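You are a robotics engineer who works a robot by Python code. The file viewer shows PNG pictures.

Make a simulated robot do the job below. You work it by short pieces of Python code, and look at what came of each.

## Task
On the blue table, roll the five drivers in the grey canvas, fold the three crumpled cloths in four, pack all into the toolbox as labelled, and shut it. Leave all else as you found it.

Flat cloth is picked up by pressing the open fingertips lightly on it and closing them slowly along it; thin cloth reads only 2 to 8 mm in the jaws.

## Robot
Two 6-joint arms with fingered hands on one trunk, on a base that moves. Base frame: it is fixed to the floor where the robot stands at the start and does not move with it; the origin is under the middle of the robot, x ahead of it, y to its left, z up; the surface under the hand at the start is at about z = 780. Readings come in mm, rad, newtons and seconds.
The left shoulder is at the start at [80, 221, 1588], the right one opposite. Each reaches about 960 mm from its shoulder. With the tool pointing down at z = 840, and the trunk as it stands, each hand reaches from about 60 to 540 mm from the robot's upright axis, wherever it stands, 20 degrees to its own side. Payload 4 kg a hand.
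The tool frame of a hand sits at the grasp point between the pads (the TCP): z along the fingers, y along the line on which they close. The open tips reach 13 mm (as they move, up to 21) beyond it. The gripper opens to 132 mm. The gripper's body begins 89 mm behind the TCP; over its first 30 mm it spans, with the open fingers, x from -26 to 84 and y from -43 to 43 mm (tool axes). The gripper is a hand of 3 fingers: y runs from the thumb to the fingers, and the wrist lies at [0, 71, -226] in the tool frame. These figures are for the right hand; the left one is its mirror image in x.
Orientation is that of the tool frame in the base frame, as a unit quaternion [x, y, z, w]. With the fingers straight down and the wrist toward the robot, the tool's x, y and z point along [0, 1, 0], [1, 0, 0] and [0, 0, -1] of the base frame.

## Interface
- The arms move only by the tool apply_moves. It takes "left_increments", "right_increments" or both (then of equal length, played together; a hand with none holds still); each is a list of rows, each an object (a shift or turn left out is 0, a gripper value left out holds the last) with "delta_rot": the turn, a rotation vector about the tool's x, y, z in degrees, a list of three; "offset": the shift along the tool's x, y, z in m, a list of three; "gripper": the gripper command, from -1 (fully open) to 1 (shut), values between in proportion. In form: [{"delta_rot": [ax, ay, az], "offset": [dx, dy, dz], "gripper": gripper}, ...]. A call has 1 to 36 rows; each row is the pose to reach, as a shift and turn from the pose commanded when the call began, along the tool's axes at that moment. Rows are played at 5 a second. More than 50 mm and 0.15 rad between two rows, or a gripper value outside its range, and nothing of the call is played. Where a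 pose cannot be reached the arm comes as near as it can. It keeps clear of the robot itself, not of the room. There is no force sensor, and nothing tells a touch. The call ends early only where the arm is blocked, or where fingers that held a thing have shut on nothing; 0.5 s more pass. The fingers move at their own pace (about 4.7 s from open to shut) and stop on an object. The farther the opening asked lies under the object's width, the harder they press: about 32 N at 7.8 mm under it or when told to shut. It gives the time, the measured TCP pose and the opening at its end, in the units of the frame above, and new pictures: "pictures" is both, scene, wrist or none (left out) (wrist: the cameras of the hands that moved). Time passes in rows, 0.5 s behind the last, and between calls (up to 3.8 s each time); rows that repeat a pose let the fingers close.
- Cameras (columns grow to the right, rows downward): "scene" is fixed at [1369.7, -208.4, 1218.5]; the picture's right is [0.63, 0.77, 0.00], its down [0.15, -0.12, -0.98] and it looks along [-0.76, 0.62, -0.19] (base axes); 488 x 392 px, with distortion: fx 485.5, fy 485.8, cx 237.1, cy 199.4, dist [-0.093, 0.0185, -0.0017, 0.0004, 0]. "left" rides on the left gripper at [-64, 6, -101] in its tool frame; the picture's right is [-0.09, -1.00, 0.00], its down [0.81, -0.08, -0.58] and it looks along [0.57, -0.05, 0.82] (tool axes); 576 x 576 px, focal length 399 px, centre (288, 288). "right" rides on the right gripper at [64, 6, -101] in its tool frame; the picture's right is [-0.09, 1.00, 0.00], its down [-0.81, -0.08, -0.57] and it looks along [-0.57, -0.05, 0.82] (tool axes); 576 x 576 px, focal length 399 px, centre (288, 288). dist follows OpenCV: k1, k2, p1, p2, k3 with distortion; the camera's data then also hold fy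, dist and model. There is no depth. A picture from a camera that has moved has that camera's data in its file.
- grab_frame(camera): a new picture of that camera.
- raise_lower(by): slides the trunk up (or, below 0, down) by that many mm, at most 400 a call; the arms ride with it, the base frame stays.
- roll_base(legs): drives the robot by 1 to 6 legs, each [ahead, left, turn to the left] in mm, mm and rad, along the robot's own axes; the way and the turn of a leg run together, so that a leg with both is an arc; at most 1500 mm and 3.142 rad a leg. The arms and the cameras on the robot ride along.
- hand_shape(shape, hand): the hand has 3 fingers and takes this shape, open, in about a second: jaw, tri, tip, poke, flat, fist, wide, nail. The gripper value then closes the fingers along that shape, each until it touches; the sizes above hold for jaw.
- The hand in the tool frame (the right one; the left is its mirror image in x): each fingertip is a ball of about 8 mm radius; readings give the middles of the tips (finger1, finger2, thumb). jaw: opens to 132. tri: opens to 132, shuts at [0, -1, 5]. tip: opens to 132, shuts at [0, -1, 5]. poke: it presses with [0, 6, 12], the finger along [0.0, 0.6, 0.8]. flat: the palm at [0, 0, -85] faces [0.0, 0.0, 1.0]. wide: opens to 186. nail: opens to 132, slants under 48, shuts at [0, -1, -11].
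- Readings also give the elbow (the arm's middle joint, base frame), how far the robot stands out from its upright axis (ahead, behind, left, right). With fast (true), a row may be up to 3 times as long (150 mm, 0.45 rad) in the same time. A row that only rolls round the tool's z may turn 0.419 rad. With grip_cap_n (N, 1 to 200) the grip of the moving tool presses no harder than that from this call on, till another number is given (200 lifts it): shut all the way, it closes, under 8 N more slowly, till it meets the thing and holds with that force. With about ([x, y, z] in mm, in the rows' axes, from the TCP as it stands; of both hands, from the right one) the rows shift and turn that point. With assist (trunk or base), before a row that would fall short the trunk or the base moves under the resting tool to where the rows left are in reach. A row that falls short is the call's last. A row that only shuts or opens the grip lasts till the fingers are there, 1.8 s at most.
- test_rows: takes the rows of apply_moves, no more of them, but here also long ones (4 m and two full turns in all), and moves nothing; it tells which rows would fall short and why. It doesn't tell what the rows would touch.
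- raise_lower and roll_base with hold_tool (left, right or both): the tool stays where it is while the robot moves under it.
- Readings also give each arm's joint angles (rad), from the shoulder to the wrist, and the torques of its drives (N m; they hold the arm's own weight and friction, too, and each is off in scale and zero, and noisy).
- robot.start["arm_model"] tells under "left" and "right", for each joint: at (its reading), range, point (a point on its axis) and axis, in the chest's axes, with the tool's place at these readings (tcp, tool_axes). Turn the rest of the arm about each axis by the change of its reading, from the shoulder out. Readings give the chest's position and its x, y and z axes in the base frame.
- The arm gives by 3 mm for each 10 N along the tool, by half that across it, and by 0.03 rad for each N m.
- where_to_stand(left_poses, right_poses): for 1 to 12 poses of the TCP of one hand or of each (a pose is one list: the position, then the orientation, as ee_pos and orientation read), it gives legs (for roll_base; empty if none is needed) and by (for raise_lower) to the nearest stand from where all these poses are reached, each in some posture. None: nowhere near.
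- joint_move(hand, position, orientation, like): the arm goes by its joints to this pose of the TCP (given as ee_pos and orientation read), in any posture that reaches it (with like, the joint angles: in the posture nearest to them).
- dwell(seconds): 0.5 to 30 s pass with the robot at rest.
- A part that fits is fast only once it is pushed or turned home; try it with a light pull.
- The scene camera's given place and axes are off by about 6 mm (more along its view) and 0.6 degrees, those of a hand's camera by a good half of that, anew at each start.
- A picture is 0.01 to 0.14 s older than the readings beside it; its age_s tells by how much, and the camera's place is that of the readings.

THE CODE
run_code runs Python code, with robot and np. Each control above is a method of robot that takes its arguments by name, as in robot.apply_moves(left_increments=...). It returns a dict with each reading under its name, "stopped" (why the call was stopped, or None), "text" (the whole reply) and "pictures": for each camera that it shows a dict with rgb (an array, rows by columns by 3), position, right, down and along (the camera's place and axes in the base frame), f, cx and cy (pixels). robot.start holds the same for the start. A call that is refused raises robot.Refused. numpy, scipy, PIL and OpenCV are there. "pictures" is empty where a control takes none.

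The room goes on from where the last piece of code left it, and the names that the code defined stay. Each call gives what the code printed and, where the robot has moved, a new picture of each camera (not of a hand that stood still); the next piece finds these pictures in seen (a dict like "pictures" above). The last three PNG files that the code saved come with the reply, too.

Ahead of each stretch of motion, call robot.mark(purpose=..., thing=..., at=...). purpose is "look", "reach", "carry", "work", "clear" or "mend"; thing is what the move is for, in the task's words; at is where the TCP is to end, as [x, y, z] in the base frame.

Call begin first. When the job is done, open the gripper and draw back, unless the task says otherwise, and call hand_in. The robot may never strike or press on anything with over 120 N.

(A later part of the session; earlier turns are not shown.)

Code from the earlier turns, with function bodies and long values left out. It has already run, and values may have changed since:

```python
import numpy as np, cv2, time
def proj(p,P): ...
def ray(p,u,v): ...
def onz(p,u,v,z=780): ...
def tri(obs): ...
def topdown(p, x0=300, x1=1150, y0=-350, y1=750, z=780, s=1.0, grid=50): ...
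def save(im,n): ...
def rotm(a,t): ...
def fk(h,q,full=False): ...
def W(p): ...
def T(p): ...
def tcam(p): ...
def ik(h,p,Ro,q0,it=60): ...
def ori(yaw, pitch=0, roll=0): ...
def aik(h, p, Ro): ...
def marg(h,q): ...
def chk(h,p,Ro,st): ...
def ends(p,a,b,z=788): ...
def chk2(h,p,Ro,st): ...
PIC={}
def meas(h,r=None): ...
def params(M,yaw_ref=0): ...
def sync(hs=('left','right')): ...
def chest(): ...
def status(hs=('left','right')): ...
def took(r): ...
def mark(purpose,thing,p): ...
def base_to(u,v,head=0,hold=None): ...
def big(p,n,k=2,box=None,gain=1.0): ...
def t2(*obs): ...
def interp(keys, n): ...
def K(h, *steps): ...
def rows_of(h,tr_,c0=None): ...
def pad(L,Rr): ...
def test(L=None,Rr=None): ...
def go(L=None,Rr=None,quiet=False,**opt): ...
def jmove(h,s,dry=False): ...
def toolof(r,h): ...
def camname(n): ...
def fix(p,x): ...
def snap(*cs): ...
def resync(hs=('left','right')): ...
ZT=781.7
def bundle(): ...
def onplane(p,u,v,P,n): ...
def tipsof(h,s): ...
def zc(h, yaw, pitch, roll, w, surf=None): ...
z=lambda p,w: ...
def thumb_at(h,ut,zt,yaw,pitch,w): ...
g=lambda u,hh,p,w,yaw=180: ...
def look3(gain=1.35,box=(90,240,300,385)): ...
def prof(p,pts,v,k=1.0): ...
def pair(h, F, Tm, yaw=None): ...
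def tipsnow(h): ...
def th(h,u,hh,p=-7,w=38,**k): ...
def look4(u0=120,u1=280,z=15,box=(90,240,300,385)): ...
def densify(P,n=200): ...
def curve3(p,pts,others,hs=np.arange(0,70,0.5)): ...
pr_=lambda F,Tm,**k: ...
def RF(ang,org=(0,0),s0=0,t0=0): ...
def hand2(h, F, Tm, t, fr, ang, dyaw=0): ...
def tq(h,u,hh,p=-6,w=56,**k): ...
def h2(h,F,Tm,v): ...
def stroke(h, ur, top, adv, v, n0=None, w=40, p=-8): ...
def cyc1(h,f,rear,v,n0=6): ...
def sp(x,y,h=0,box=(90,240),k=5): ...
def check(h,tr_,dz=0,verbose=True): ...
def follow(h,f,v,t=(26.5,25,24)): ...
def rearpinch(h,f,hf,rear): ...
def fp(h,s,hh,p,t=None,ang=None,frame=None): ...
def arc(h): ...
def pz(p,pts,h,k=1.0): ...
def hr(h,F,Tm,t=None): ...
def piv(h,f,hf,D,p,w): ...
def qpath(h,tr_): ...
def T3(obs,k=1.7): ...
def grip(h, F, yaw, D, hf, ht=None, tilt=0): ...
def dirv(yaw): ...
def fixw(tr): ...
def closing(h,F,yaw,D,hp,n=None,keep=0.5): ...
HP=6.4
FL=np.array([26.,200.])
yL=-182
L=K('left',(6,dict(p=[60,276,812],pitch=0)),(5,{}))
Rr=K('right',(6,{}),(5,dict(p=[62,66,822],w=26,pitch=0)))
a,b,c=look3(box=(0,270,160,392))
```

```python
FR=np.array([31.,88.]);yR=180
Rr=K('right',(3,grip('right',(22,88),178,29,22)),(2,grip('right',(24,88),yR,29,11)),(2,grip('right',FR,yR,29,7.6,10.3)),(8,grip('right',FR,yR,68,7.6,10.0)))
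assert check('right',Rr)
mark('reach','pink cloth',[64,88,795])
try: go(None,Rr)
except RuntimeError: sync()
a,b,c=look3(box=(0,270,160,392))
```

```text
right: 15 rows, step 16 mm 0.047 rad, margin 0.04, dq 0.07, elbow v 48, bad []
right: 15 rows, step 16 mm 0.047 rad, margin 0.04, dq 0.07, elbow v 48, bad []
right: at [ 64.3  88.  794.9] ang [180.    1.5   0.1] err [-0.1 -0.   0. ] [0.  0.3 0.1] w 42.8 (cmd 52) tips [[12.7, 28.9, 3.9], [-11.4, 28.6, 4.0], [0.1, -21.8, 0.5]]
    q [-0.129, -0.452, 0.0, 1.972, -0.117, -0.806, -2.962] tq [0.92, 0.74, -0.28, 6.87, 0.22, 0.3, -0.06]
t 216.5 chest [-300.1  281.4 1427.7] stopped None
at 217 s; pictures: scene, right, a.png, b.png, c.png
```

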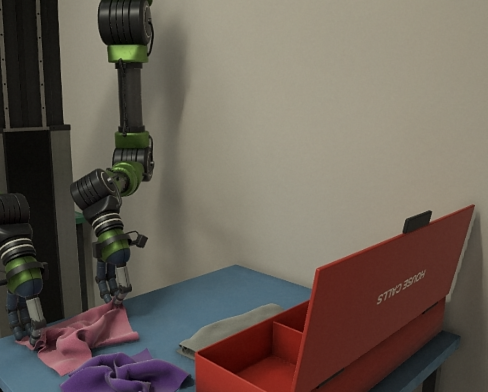

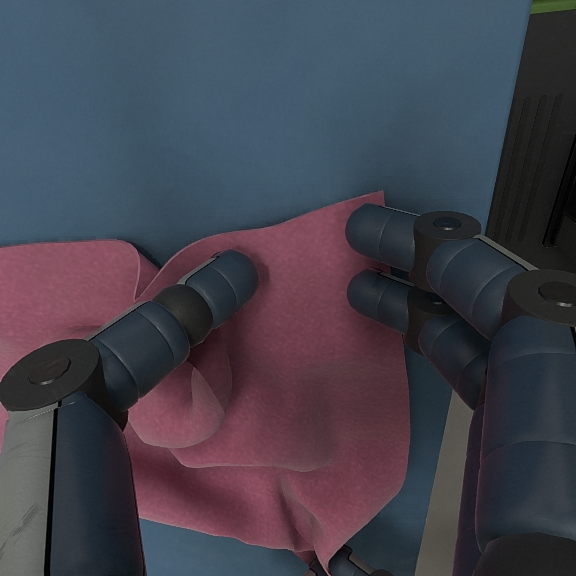

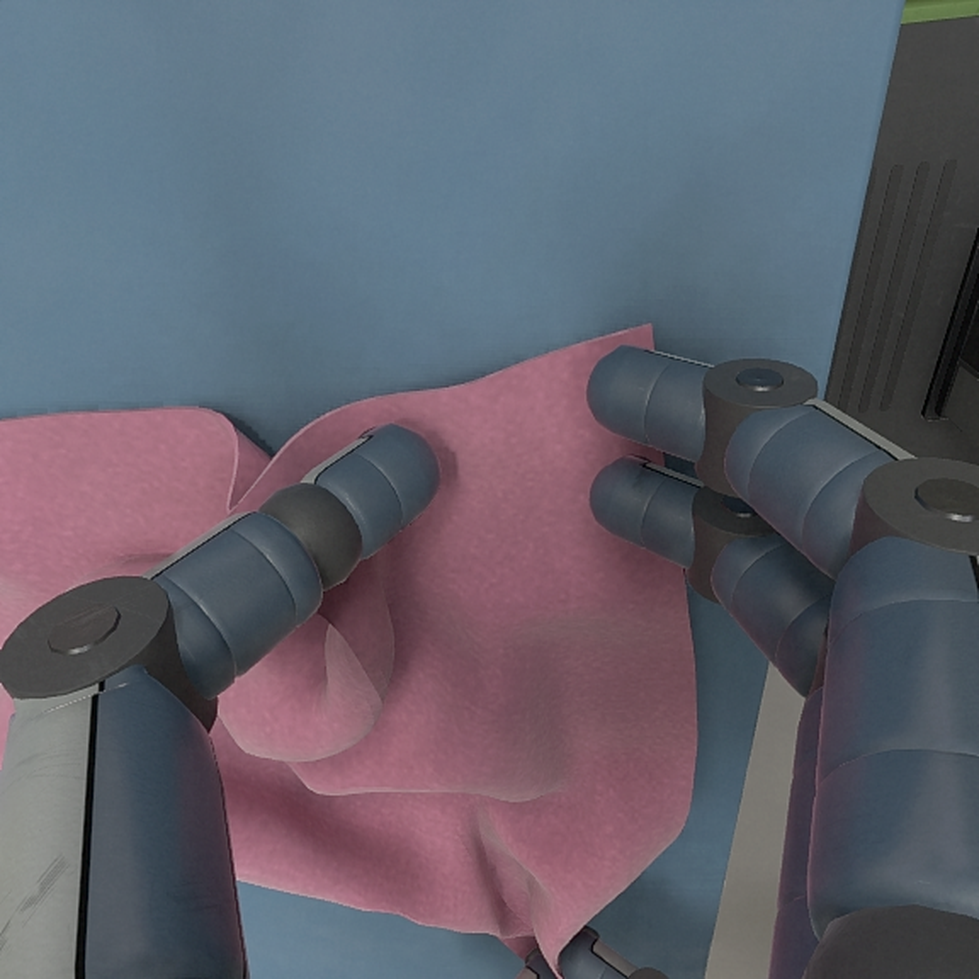

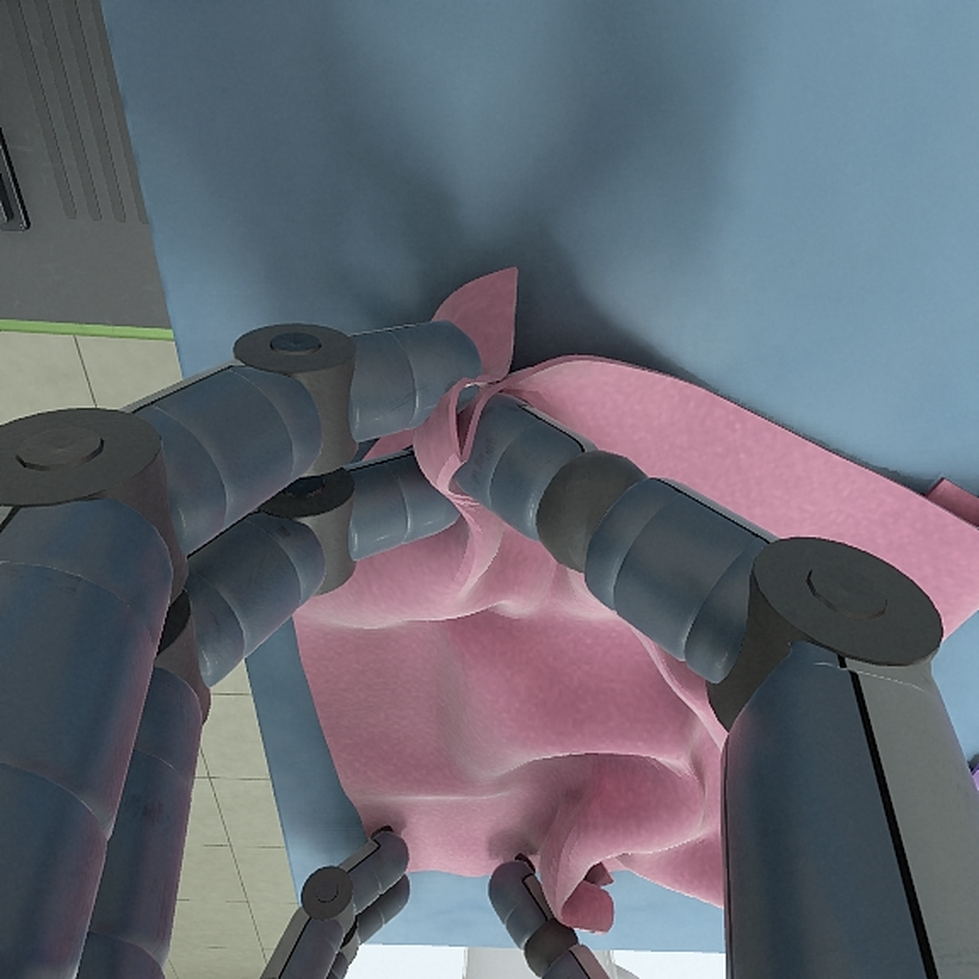

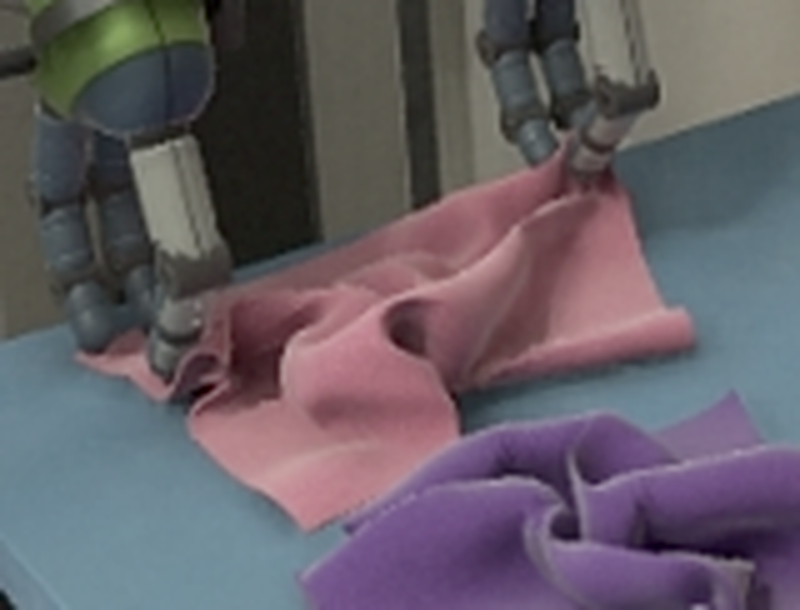

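```python
Rr=fixw(K('right',(2,dict(z=791.6,pitch=-3,du=2,w=44)),(9,dict(w=0,pitch=-2.5,z=792.0)),(1,{})))
print(np.round(Rr[:,6],1))
try: go(None,Rr)
except RuntimeError: sync()
a,b,c=look3(box=(0,270,160,392))
```

```text
[47.9 44.  39.1 34.2 29.3 24.4 19.6 14.7  9.8  4.9  0.   0. ]
right: 12 rows, step 2 mm 0.041 rad, margin 0.01, dq 0.04, elbow v 47, bad []
right: at [ 66.4  88.4 793.8] ang [179.9  -2.3  -0. ] err [-0.1  0.4  1.8] [-0.1  0.2 -0. ] w 4.8 (cmd 0) tips [[12.5, 4.8, 2.2], [-12.5, 2.7, 3.0], [-0.4, 0.2, -2.0]]
    q [-0.122, -0.408, 0.0, 1.955, -0.098, -0.894, -2.981] tq [-0.17, 0.25, 0.09, 5.82, -0.06, 0.0, 0.06]
t 220.0 chest [-300.3  281.7 1427.8] stopped None
at 220 s; pictures: scene, right, a.png, b.png, c.png
```

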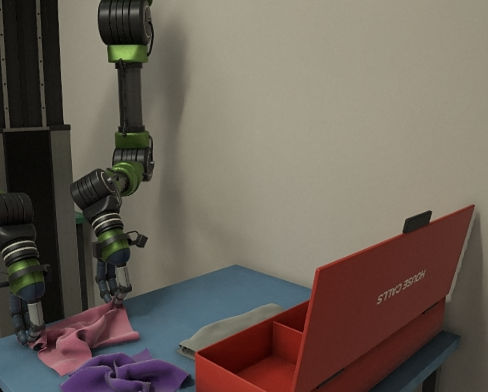

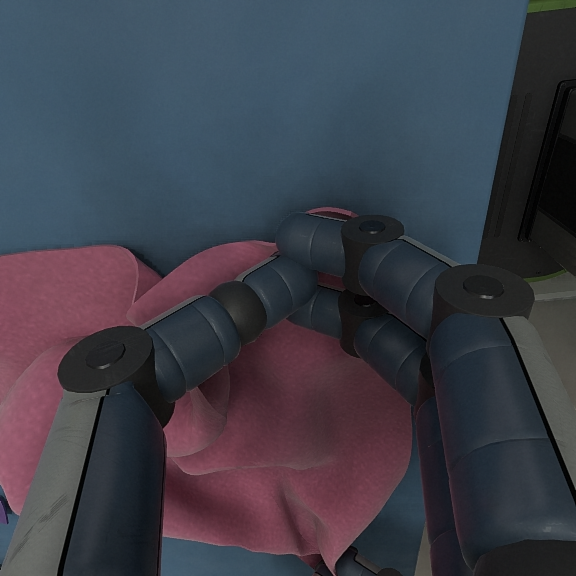

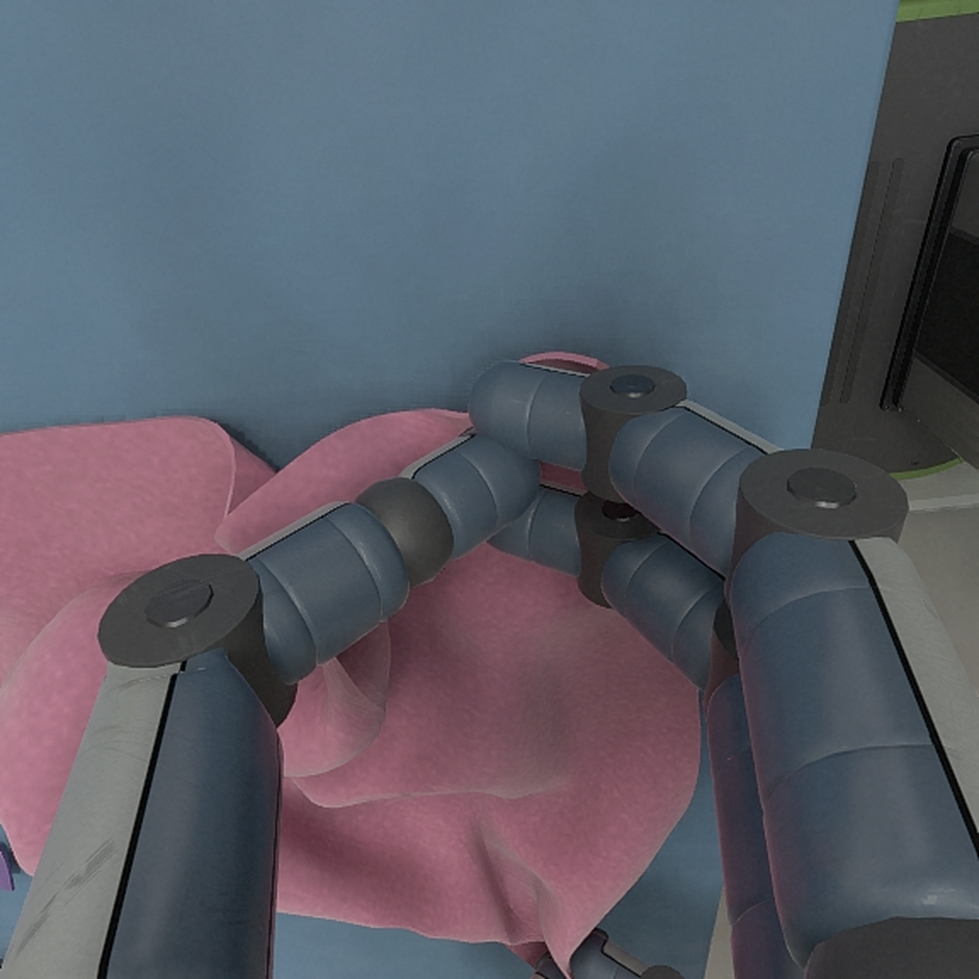

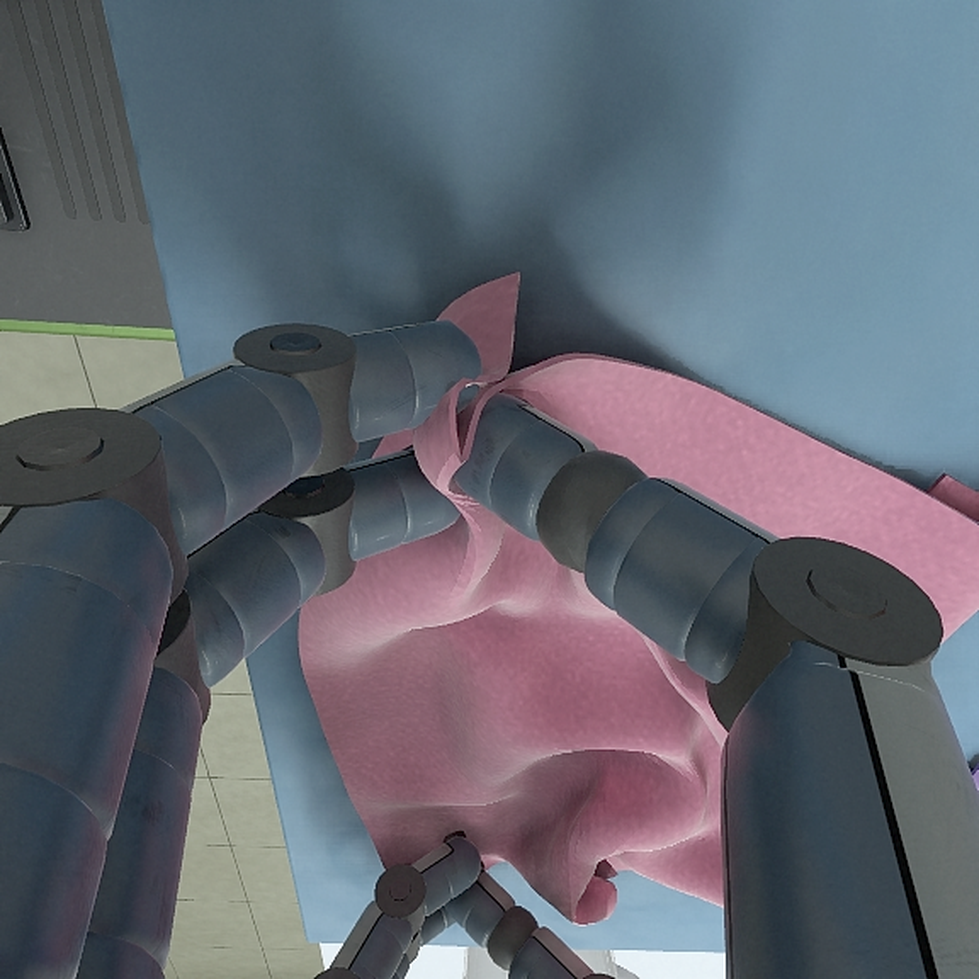

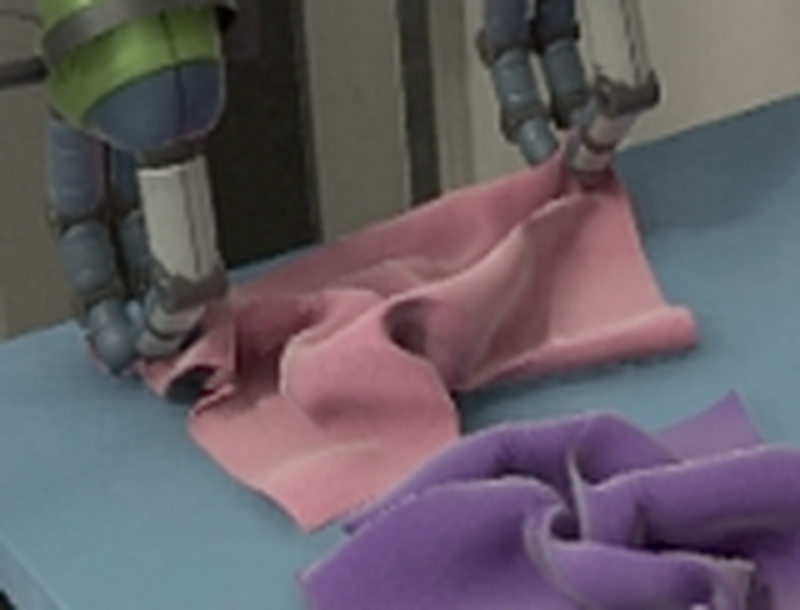

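```python
Rr=K('right',(4,dict(u=40,v=84,yaw=176,z=792.6)),(1,dict(z=802,w=6)),(7,dict(u=48,z=812,w=46,pitch=-1.2)))
assert check('right',Rr)
mark('mend','pink cloth',[48,84,812])
try: go(None,Rr)
except RuntimeError: sync()
a,b,c=look3(box=(0,270,160,392))
```

```text
right: 12 rows, step 9 mm 0.023 rad, margin 0.04, dq 0.04, elbow v 46, bad []
right: 12 rows, step 9 mm 0.023 rad, margin 0.04, dq 0.04, elbow v 46, bad []
right: at [ 47.7  83.8 811.9] ang [176.1  -1.3  -0.2] err [-0.3 -0.2 -0.1] [ 0.1 -0.1 -0.2] w 45.6 (cmd 46) tips [[12.1, 30.9, 5.4], [-12.7, 31.0, 4.6], [-0.7, -31.6, 4.3]]
    q [-0.14, -0.475, 0.0, 2.046, -0.168, -0.915, -2.878] tq [-0.65, 0.47, -0.34, 6.28, -0.05, 0.38, 0.0]
t 222.8 chest [-300.   281.4 1427.7] stopped None
at 223 s; pictures: scene, right, a.png, b.png, c.png
```

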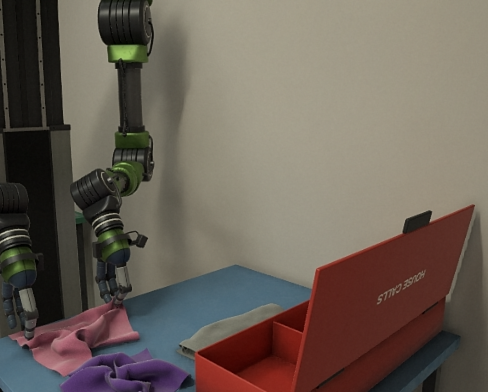

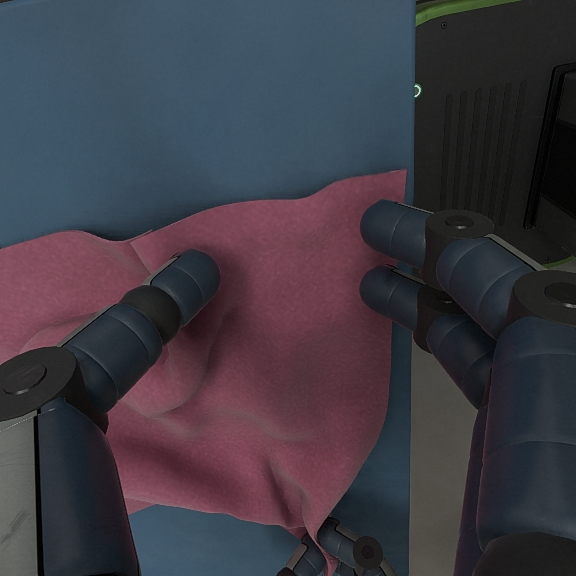

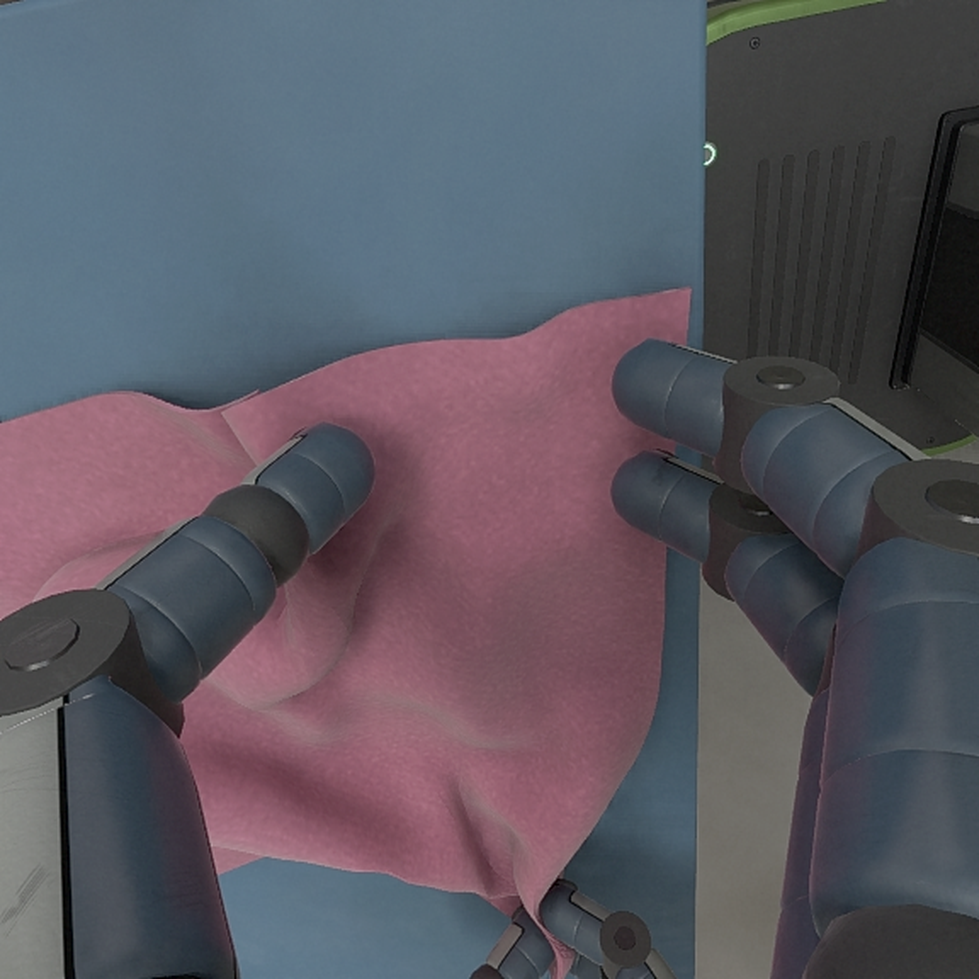

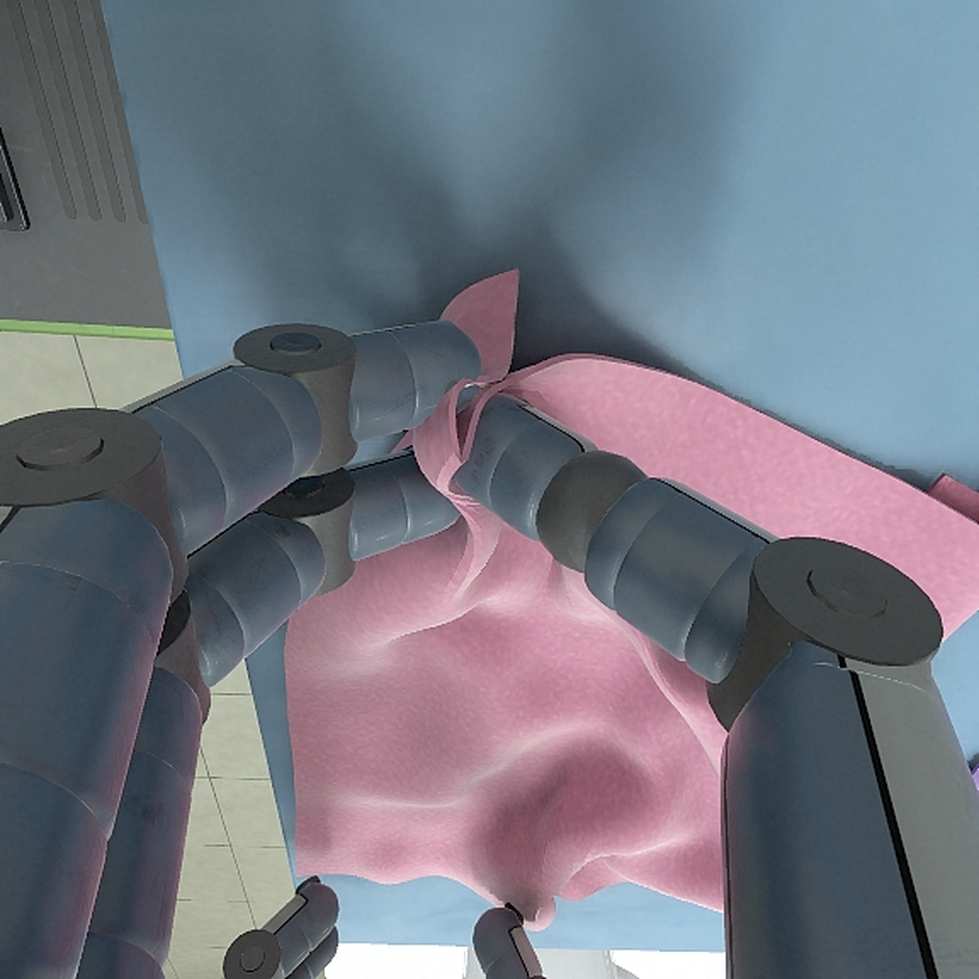

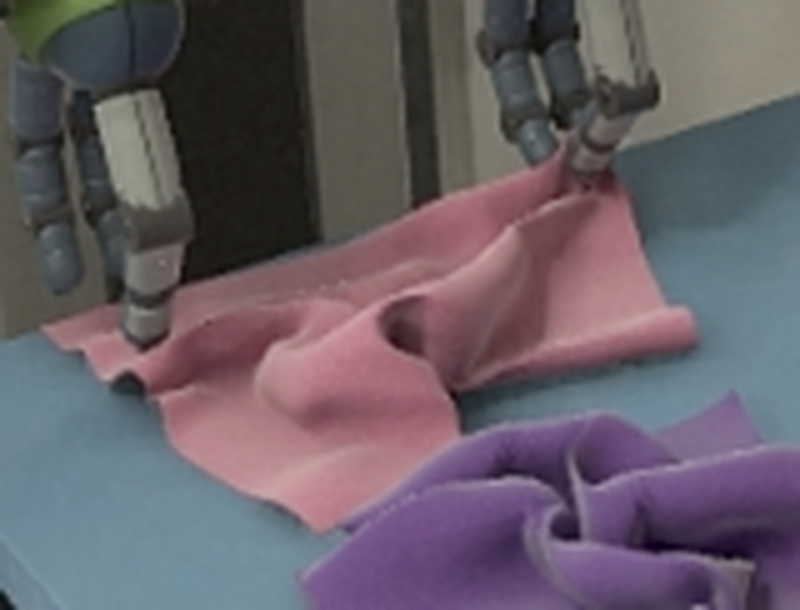

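```python
print(pz(a,[(690,288),(580,306),(510,337),(400,343),(260,388),(665,560),(706,290)],1,1.7))
E=onz(a,690/1.7,288/1.7,ZT+1);E2=onz(a,400/1.7,343/1.7,ZT+1)
FR=np.array([E[0]+12,E[1]+19]);yR=179
print(FR)
Rr=fixw(K('right',(2,grip('right',FR,yR,64,13)),(2,grip('right',FR,yR,64,HP,HP-0.5)),(1,{}),*closing('right',FR,yR,64,HP)))
print(check('right',Rr))
```

```text
[[5.0, 67.0], [27.0, 67.0], [42.0, 71.0], [64.0, 68.0], [96.0, 73.0], [11.0, 138.0], [2.0, 68.0]]
[16.9 85.8]
right: 16 rows, step 7 mm 0.030 rad, margin 0.04, dq 0.03, elbow v 44, bad []
True
at 223 s; pictures: none, as the robot has not moved
```

```python
mark('reach','pink cloth',[49,85,793])
try: go(None,Rr)
except RuntimeError: sync()
a,b,c=look3(box=(0,270,160,392))
```

```text
right: 16 rows, step 7 mm 0.030 rad, margin 0.04, dq 0.03, elbow v 44, bad []
right: at [ 48.   85.1 793.1] ang [178.9  -2.3   0.1] err [-0.6 -0.1  0.7] [-0.1  0.2  0.1] w 10.0 (cmd 0) tips [[11.5, 7.7, 3.1], [-11.9, 7.5, 2.3], [0.1, -4.9, -0.9]]
    q [-0.122, -0.457, 0.0, 1.984, -0.112, -0.874, -2.958] tq [-0.2, 0.36, -0.71, 6.03, 0.09, 0.15, -0.06]
t 226.1 chest [-300.1  281.4 1427.7] stopped None
at 226 s; pictures: scene, right, a.png, b.png, c.png
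```

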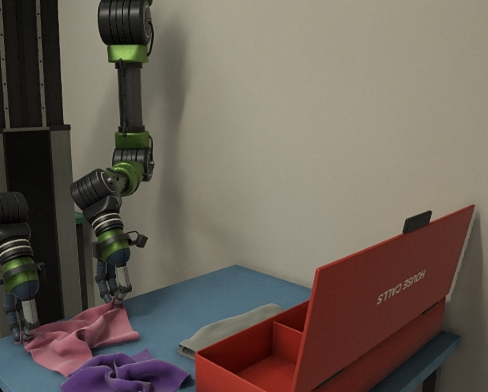

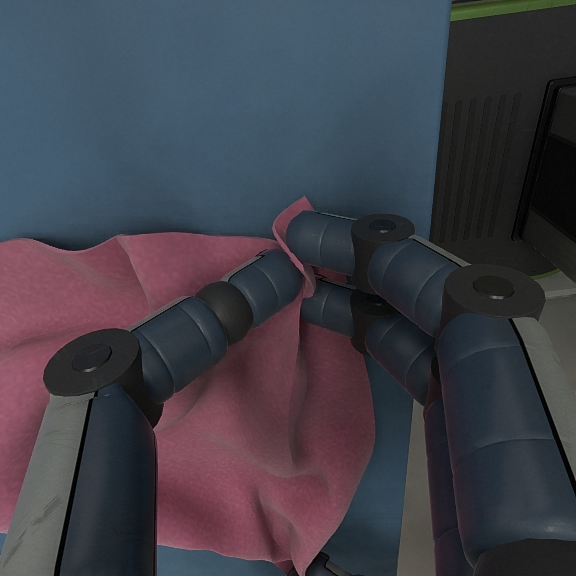

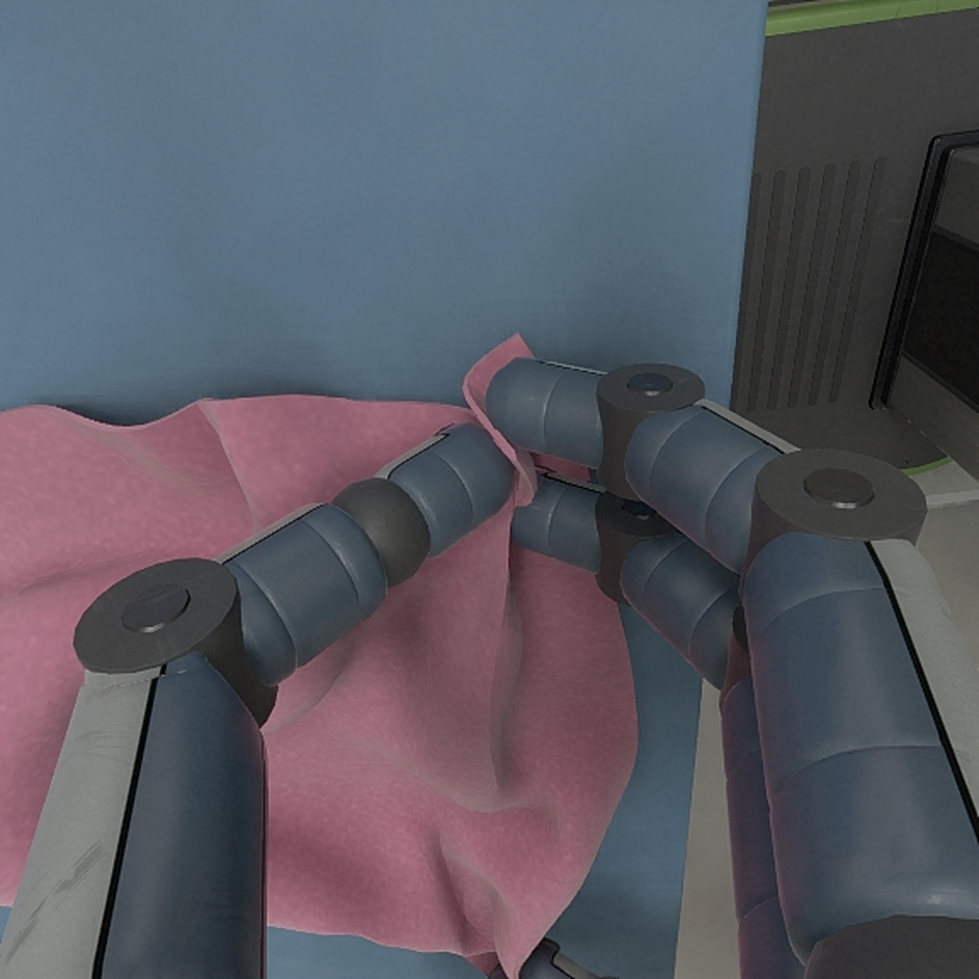

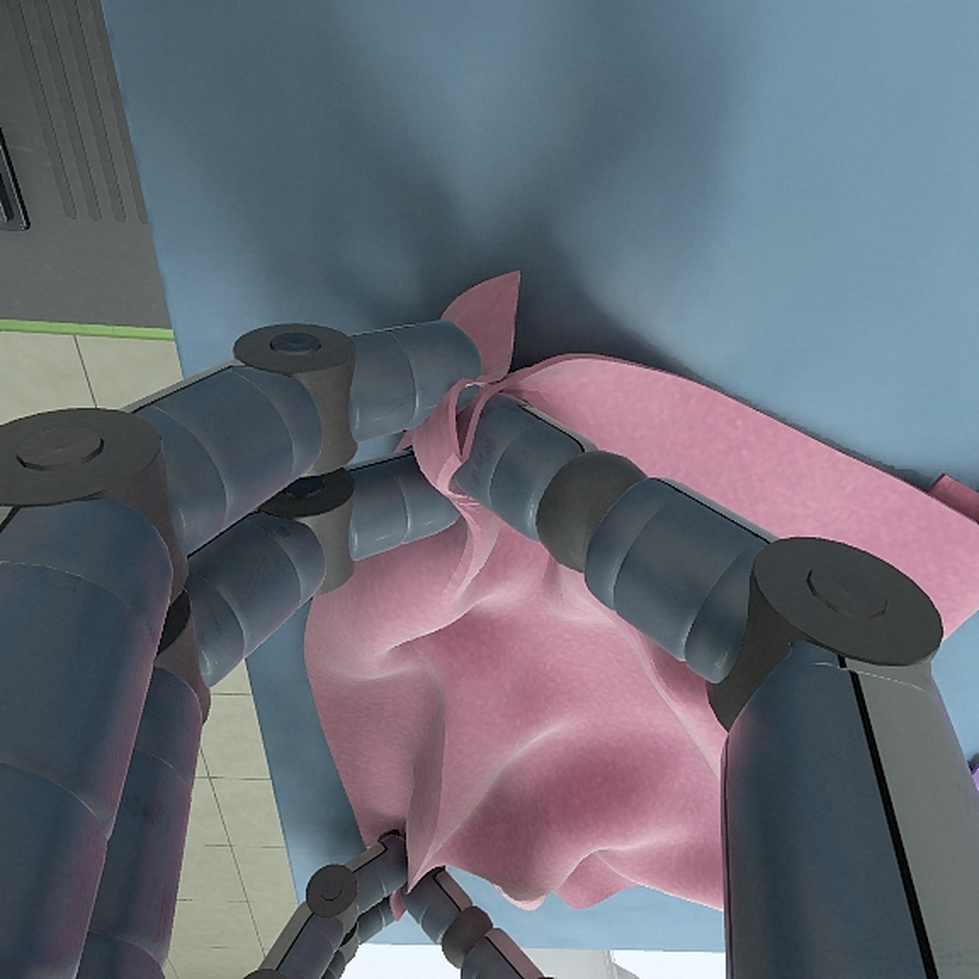

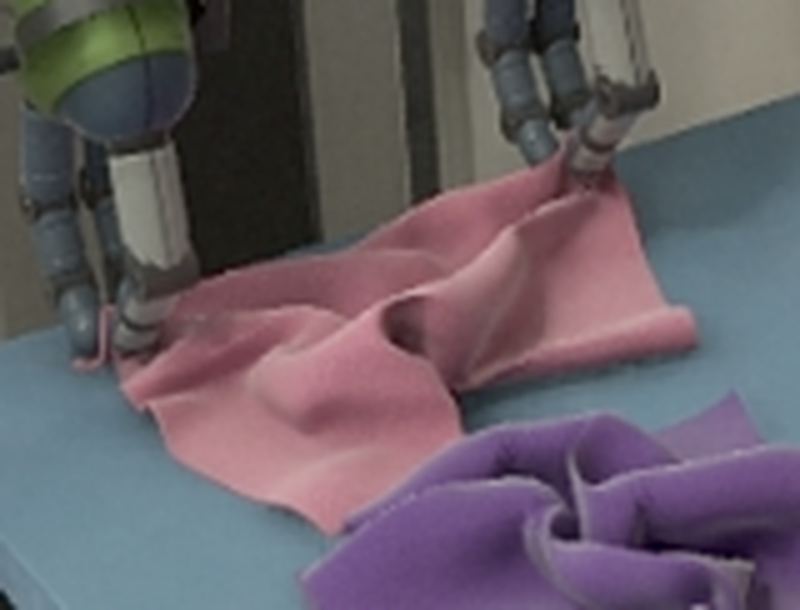

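```python
Rr=K('right',(4,dict(p=[75,115,880],pitch=-5,yaw=180)),(7,dict(p=[85,268,1000],pitch=-8)))
L=K('left',(4,dict(p=[80,312,885],pitch=-5,yaw=-180)),(7,dict(p=[85,470,1000],pitch=-8)))
test(L,Rr)
```

```text
left: 11 rows, step 35 mm 0.028 rad, margin -0.05, dq 0.10, elbow v 524, bad [(9, 5, -3.01), (10, 5, -3.05)]
right: 11 rows, step 34 mm 0.014 rad, margin 0.05, dq 0.10, elbow v 89, bad []
left hand would fall short: row 11 (row 11: joint 6 at its end (1 is at the shoulder); short by 12.0 mm and 0.0 rad; the last pose is in reach with the trunk moved by 150.0 mm; with assist the robot looks for a place from which the rows are in reach)
left fingertips at the last pose, as now bent (base frame): [[464.0, 395.0, 998.0], [466.0, 371.0, 998.0], [477.0, 384.0, 999.0]]
right fingertips at the last pose, as now bent (base frame): [[487.0, 170.0, 998.0], [485.0, 194.0, 998.0], [499.0, 183.0, 1001.0]]
at 226 s; pictures: scene
```

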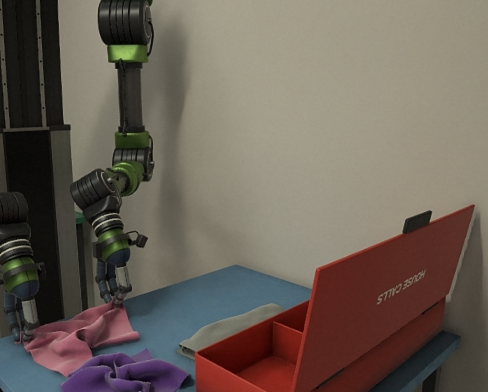

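```python
Rr=K('right',(4,dict(p=[75,112,880],pitch=-5,yaw=180)),(7,dict(p=[85,246,1000],pitch=-6)))
L=K('left',(4,dict(p=[80,309,885],pitch=-5,yaw=-180)),(7,dict(p=[85,448,1000],pitch=-6,yaw=-178)))
assert check('left',L) and check('right',Rr)
mark('work','pink cloth',[85,347,1000])
try: go(L,Rr)
except RuntimeError: sync()
a,b,c=look3(box=(60,170,260,392))
```

```text
left: 11 rows, step 32 mm 0.029 rad, margin 0.05, dq 0.08, elbow v 524, bad []
right: 11 rows, step 32 mm 0.015 rad, margin 0.05, dq 0.10, elbow v 76, bad []
left: 11 rows, step 32 mm 0.029 rad, margin 0.05, dq 0.08, elbow v 524, bad []
right: 11 rows, step 32 mm 0.015 rad, margin 0.05, dq 0.10, elbow v 76, bad []
left: at [ 85.1 448.4 999.9] ang [-178.3   -6.1    0.2] err [ 0.1  0.4 -0.1] [-0.3 -0.1  0.1] w 9.4 (cmd 0) tips [[-11.9, 6.5, 3.3], [11.9, 7.1, 3.2], [-0.5, -4.5, 0.1]]
    q [-0.218, -0.176, 0.0, 2.41, -0.141, -1.655, -2.951] tq [-2.84, 8.72, 0.17, 8.25, -0.22, 0.36, 0.06]
right: at [  84.7  246.8 1000.5] ang [179.9  -5.8   0. ] err [-0.3  0.8  0.5] [-0.1  0.2 -0. ] w 9.4 (cmd 0) tips [[11.8, 8.2, 3.2], [-11.9, 7.5, 2.3], [0.1, -4.9, -0.9]]
    q [-0.627, -0.037, 0.0, 2.272, -0.34, -1.723, -2.655] tq [0.66, 5.72, -0.34, 6.13, -0.12, 0.19, -0.05]
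t 229.2 chest [-299.2  282.2 1427.7] stopped None
at 230 s; pictures: scene, right, left, a.png, b.png, c.png
```

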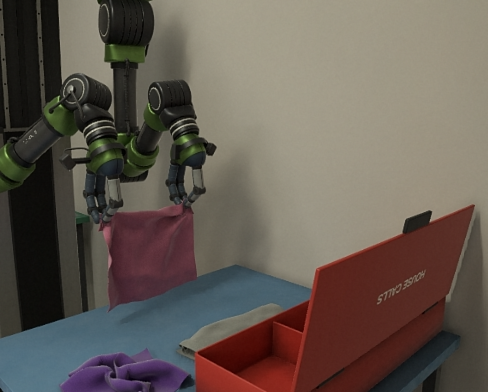

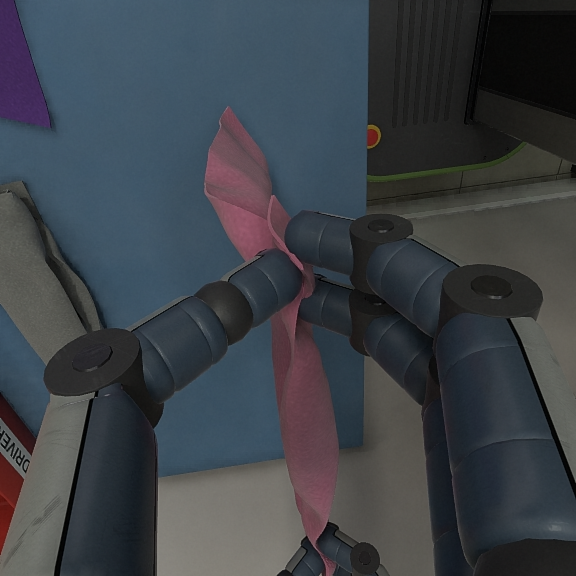

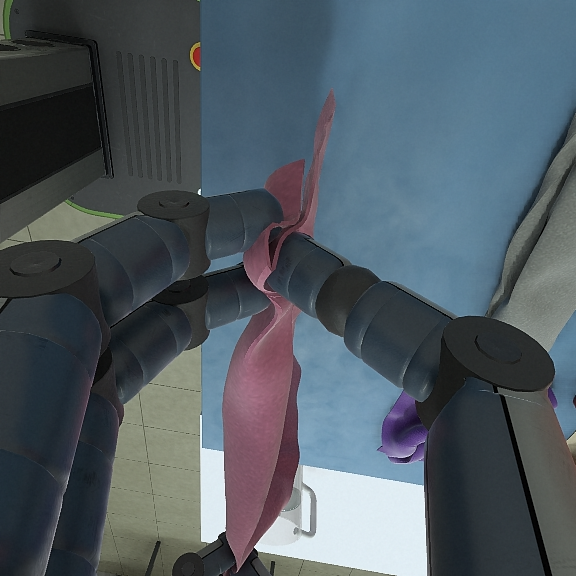

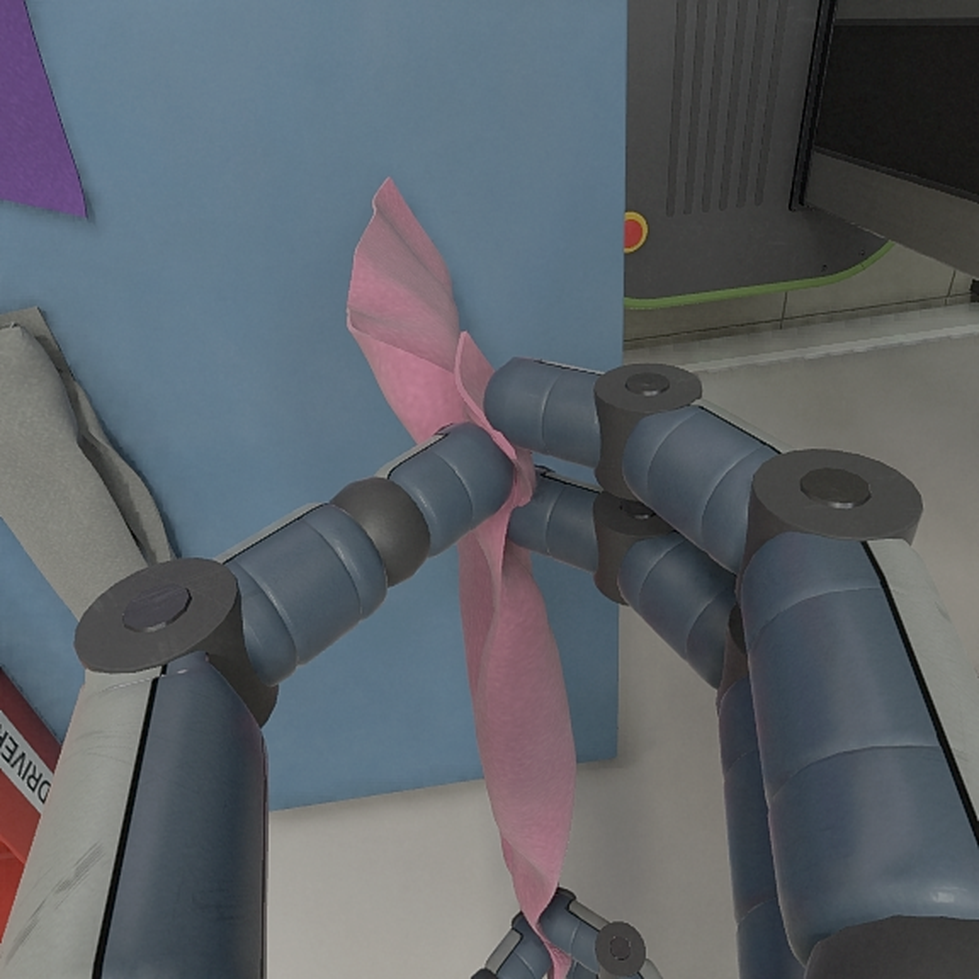

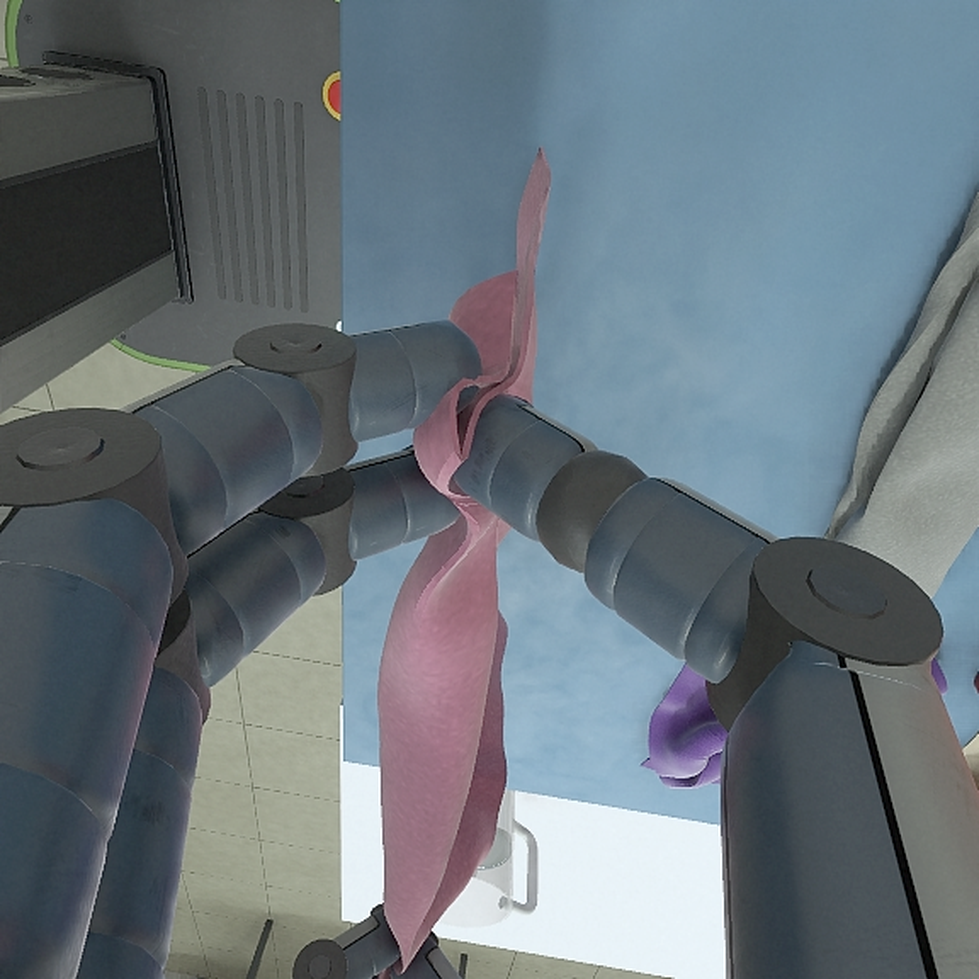

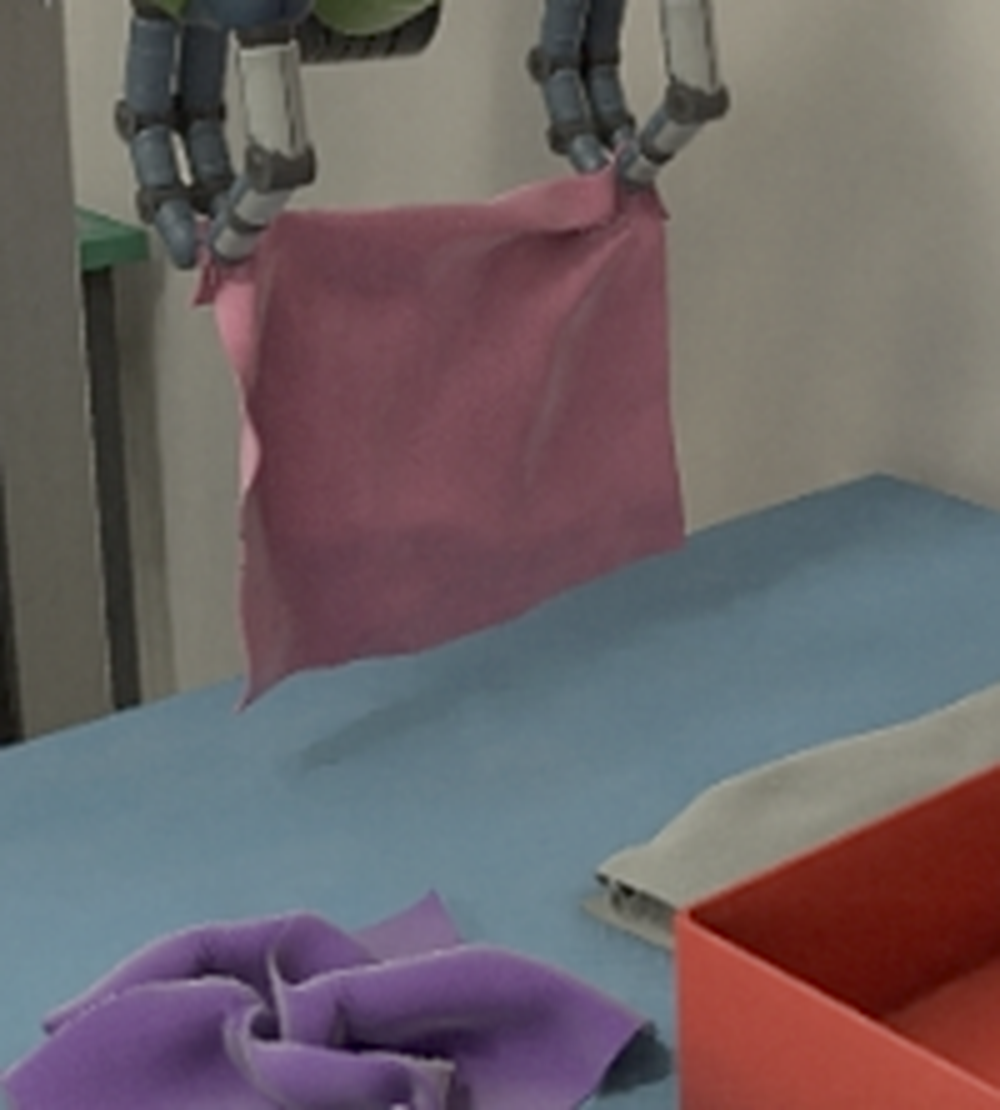

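```python
def TT(obs):
    X,e=tri(obs);return np.round(X-[0,0,ZT],1).tolist(),np.round(e,1).tolist()
def sc(x,y,box,k=5): return (PIC['scene'],box[0]+x/k,box[1]+y/k)
def hc(n,x,y,k=1.7): return (PIC[n],x/k,y/k)
bx=(60,170)
print('bottom right',TT([hc('right',388,177),sc(238,712,bx)]))
print('bottom left',TT([hc('left',540,146),sc(686,546,bx)]))
print('corner D',TT([hc('right',464,331),sc(193,304,bx)]))
print('corner A',TT([hc('left',517,271),sc(668,218,bx)]))
```

```text
bottom right ([105.2, 228.4, 34.5], [3.6, 1.1])
bottom left ([87.2, 474.4, 37.0], [6.1, 1.5])
corner D ([87.6, 230.1, 196.8], [6.0, 1.0])
corner A ([87.7, 471.4, 193.9], [0.3, 0.0])
at 230 s; pictures: none, as the robot has not moved
```

```python
def both(vR,vL,*steps):
    Rr=K('right',*[(n,dict(p=[u,vR,ZT+3+hh],pitch=p,yaw=180,roll=0)) for n,u,hh,p in steps])
    L=K('left',*[(n,dict(p=[u,vL,ZT+3+hh],pitch=p,yaw=-178,roll=0)) for n,u,hh,p in steps])
    return L,Rr
L,Rr=both(250,452,(2,72,190,-2),(3,105,158,3),(6,218,62,5))
assert check('left',L) and check('right',Rr)
mark('work','pink cloth',[218,351,847])
try: go(L,Rr)
except RuntimeError: sync()
a,b,c=look3(box=(60,220,260,392))
```

```text
left: 11 rows, step 31 mm 0.039 rad, margin 0.06, dq 0.10, elbow v 520, bad []
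right: 11 rows, step 31 mm 0.039 rad, margin 0.31, dq 0.10, elbow v 87, bad []
left: 11 rows, step 31 mm 0.039 rad, margin 0.06, dq 0.10, elbow v 520, bad []
right: 11 rows, step 31 mm 0.039 rad, margin 0.31, dq 0.10, elbow v 87, bad []
left: at [217.9 451.8 846.3] ang [-178.    5.   -0.] err [-0.1 -0.2 -0.4] [-0.  0. -0.] w 9.4 (cmd 0) tips [[-11.9, 6.5, 3.3], [11.9, 7.1, 3.2], [-0.5, -4.5, 0.1]]
    q [-0.152, -0.082, 0.0, 1.806, -0.159, -0.951, -2.915] tq [-2.36, 12.76, 0.54, 10.23, -0.09, 0.61, -0.03]
right: at [217.7 250.3 847.5] ang [180.    4.9   0.2] err [-0.3  0.3  0.8] [ 0.  -0.1  0.2] w 9.4 (cmd 0) tips [[11.8, 8.2, 3.2], [-11.9, 7.5, 2.3], [0.1, -4.9, -0.9]]
    q [-0.497, 0.035, 0.0, 1.682, -0.4, -1.033, -2.56] tq [-0.03, 7.6, 0.38, 6.92, -0.1, 0.35, 0.07]
t 233.2 chest [-298.6  282.2 1427.7] stopped None
at 233 s; pictures: scene, right, left, a.png, b.png, c.png
```

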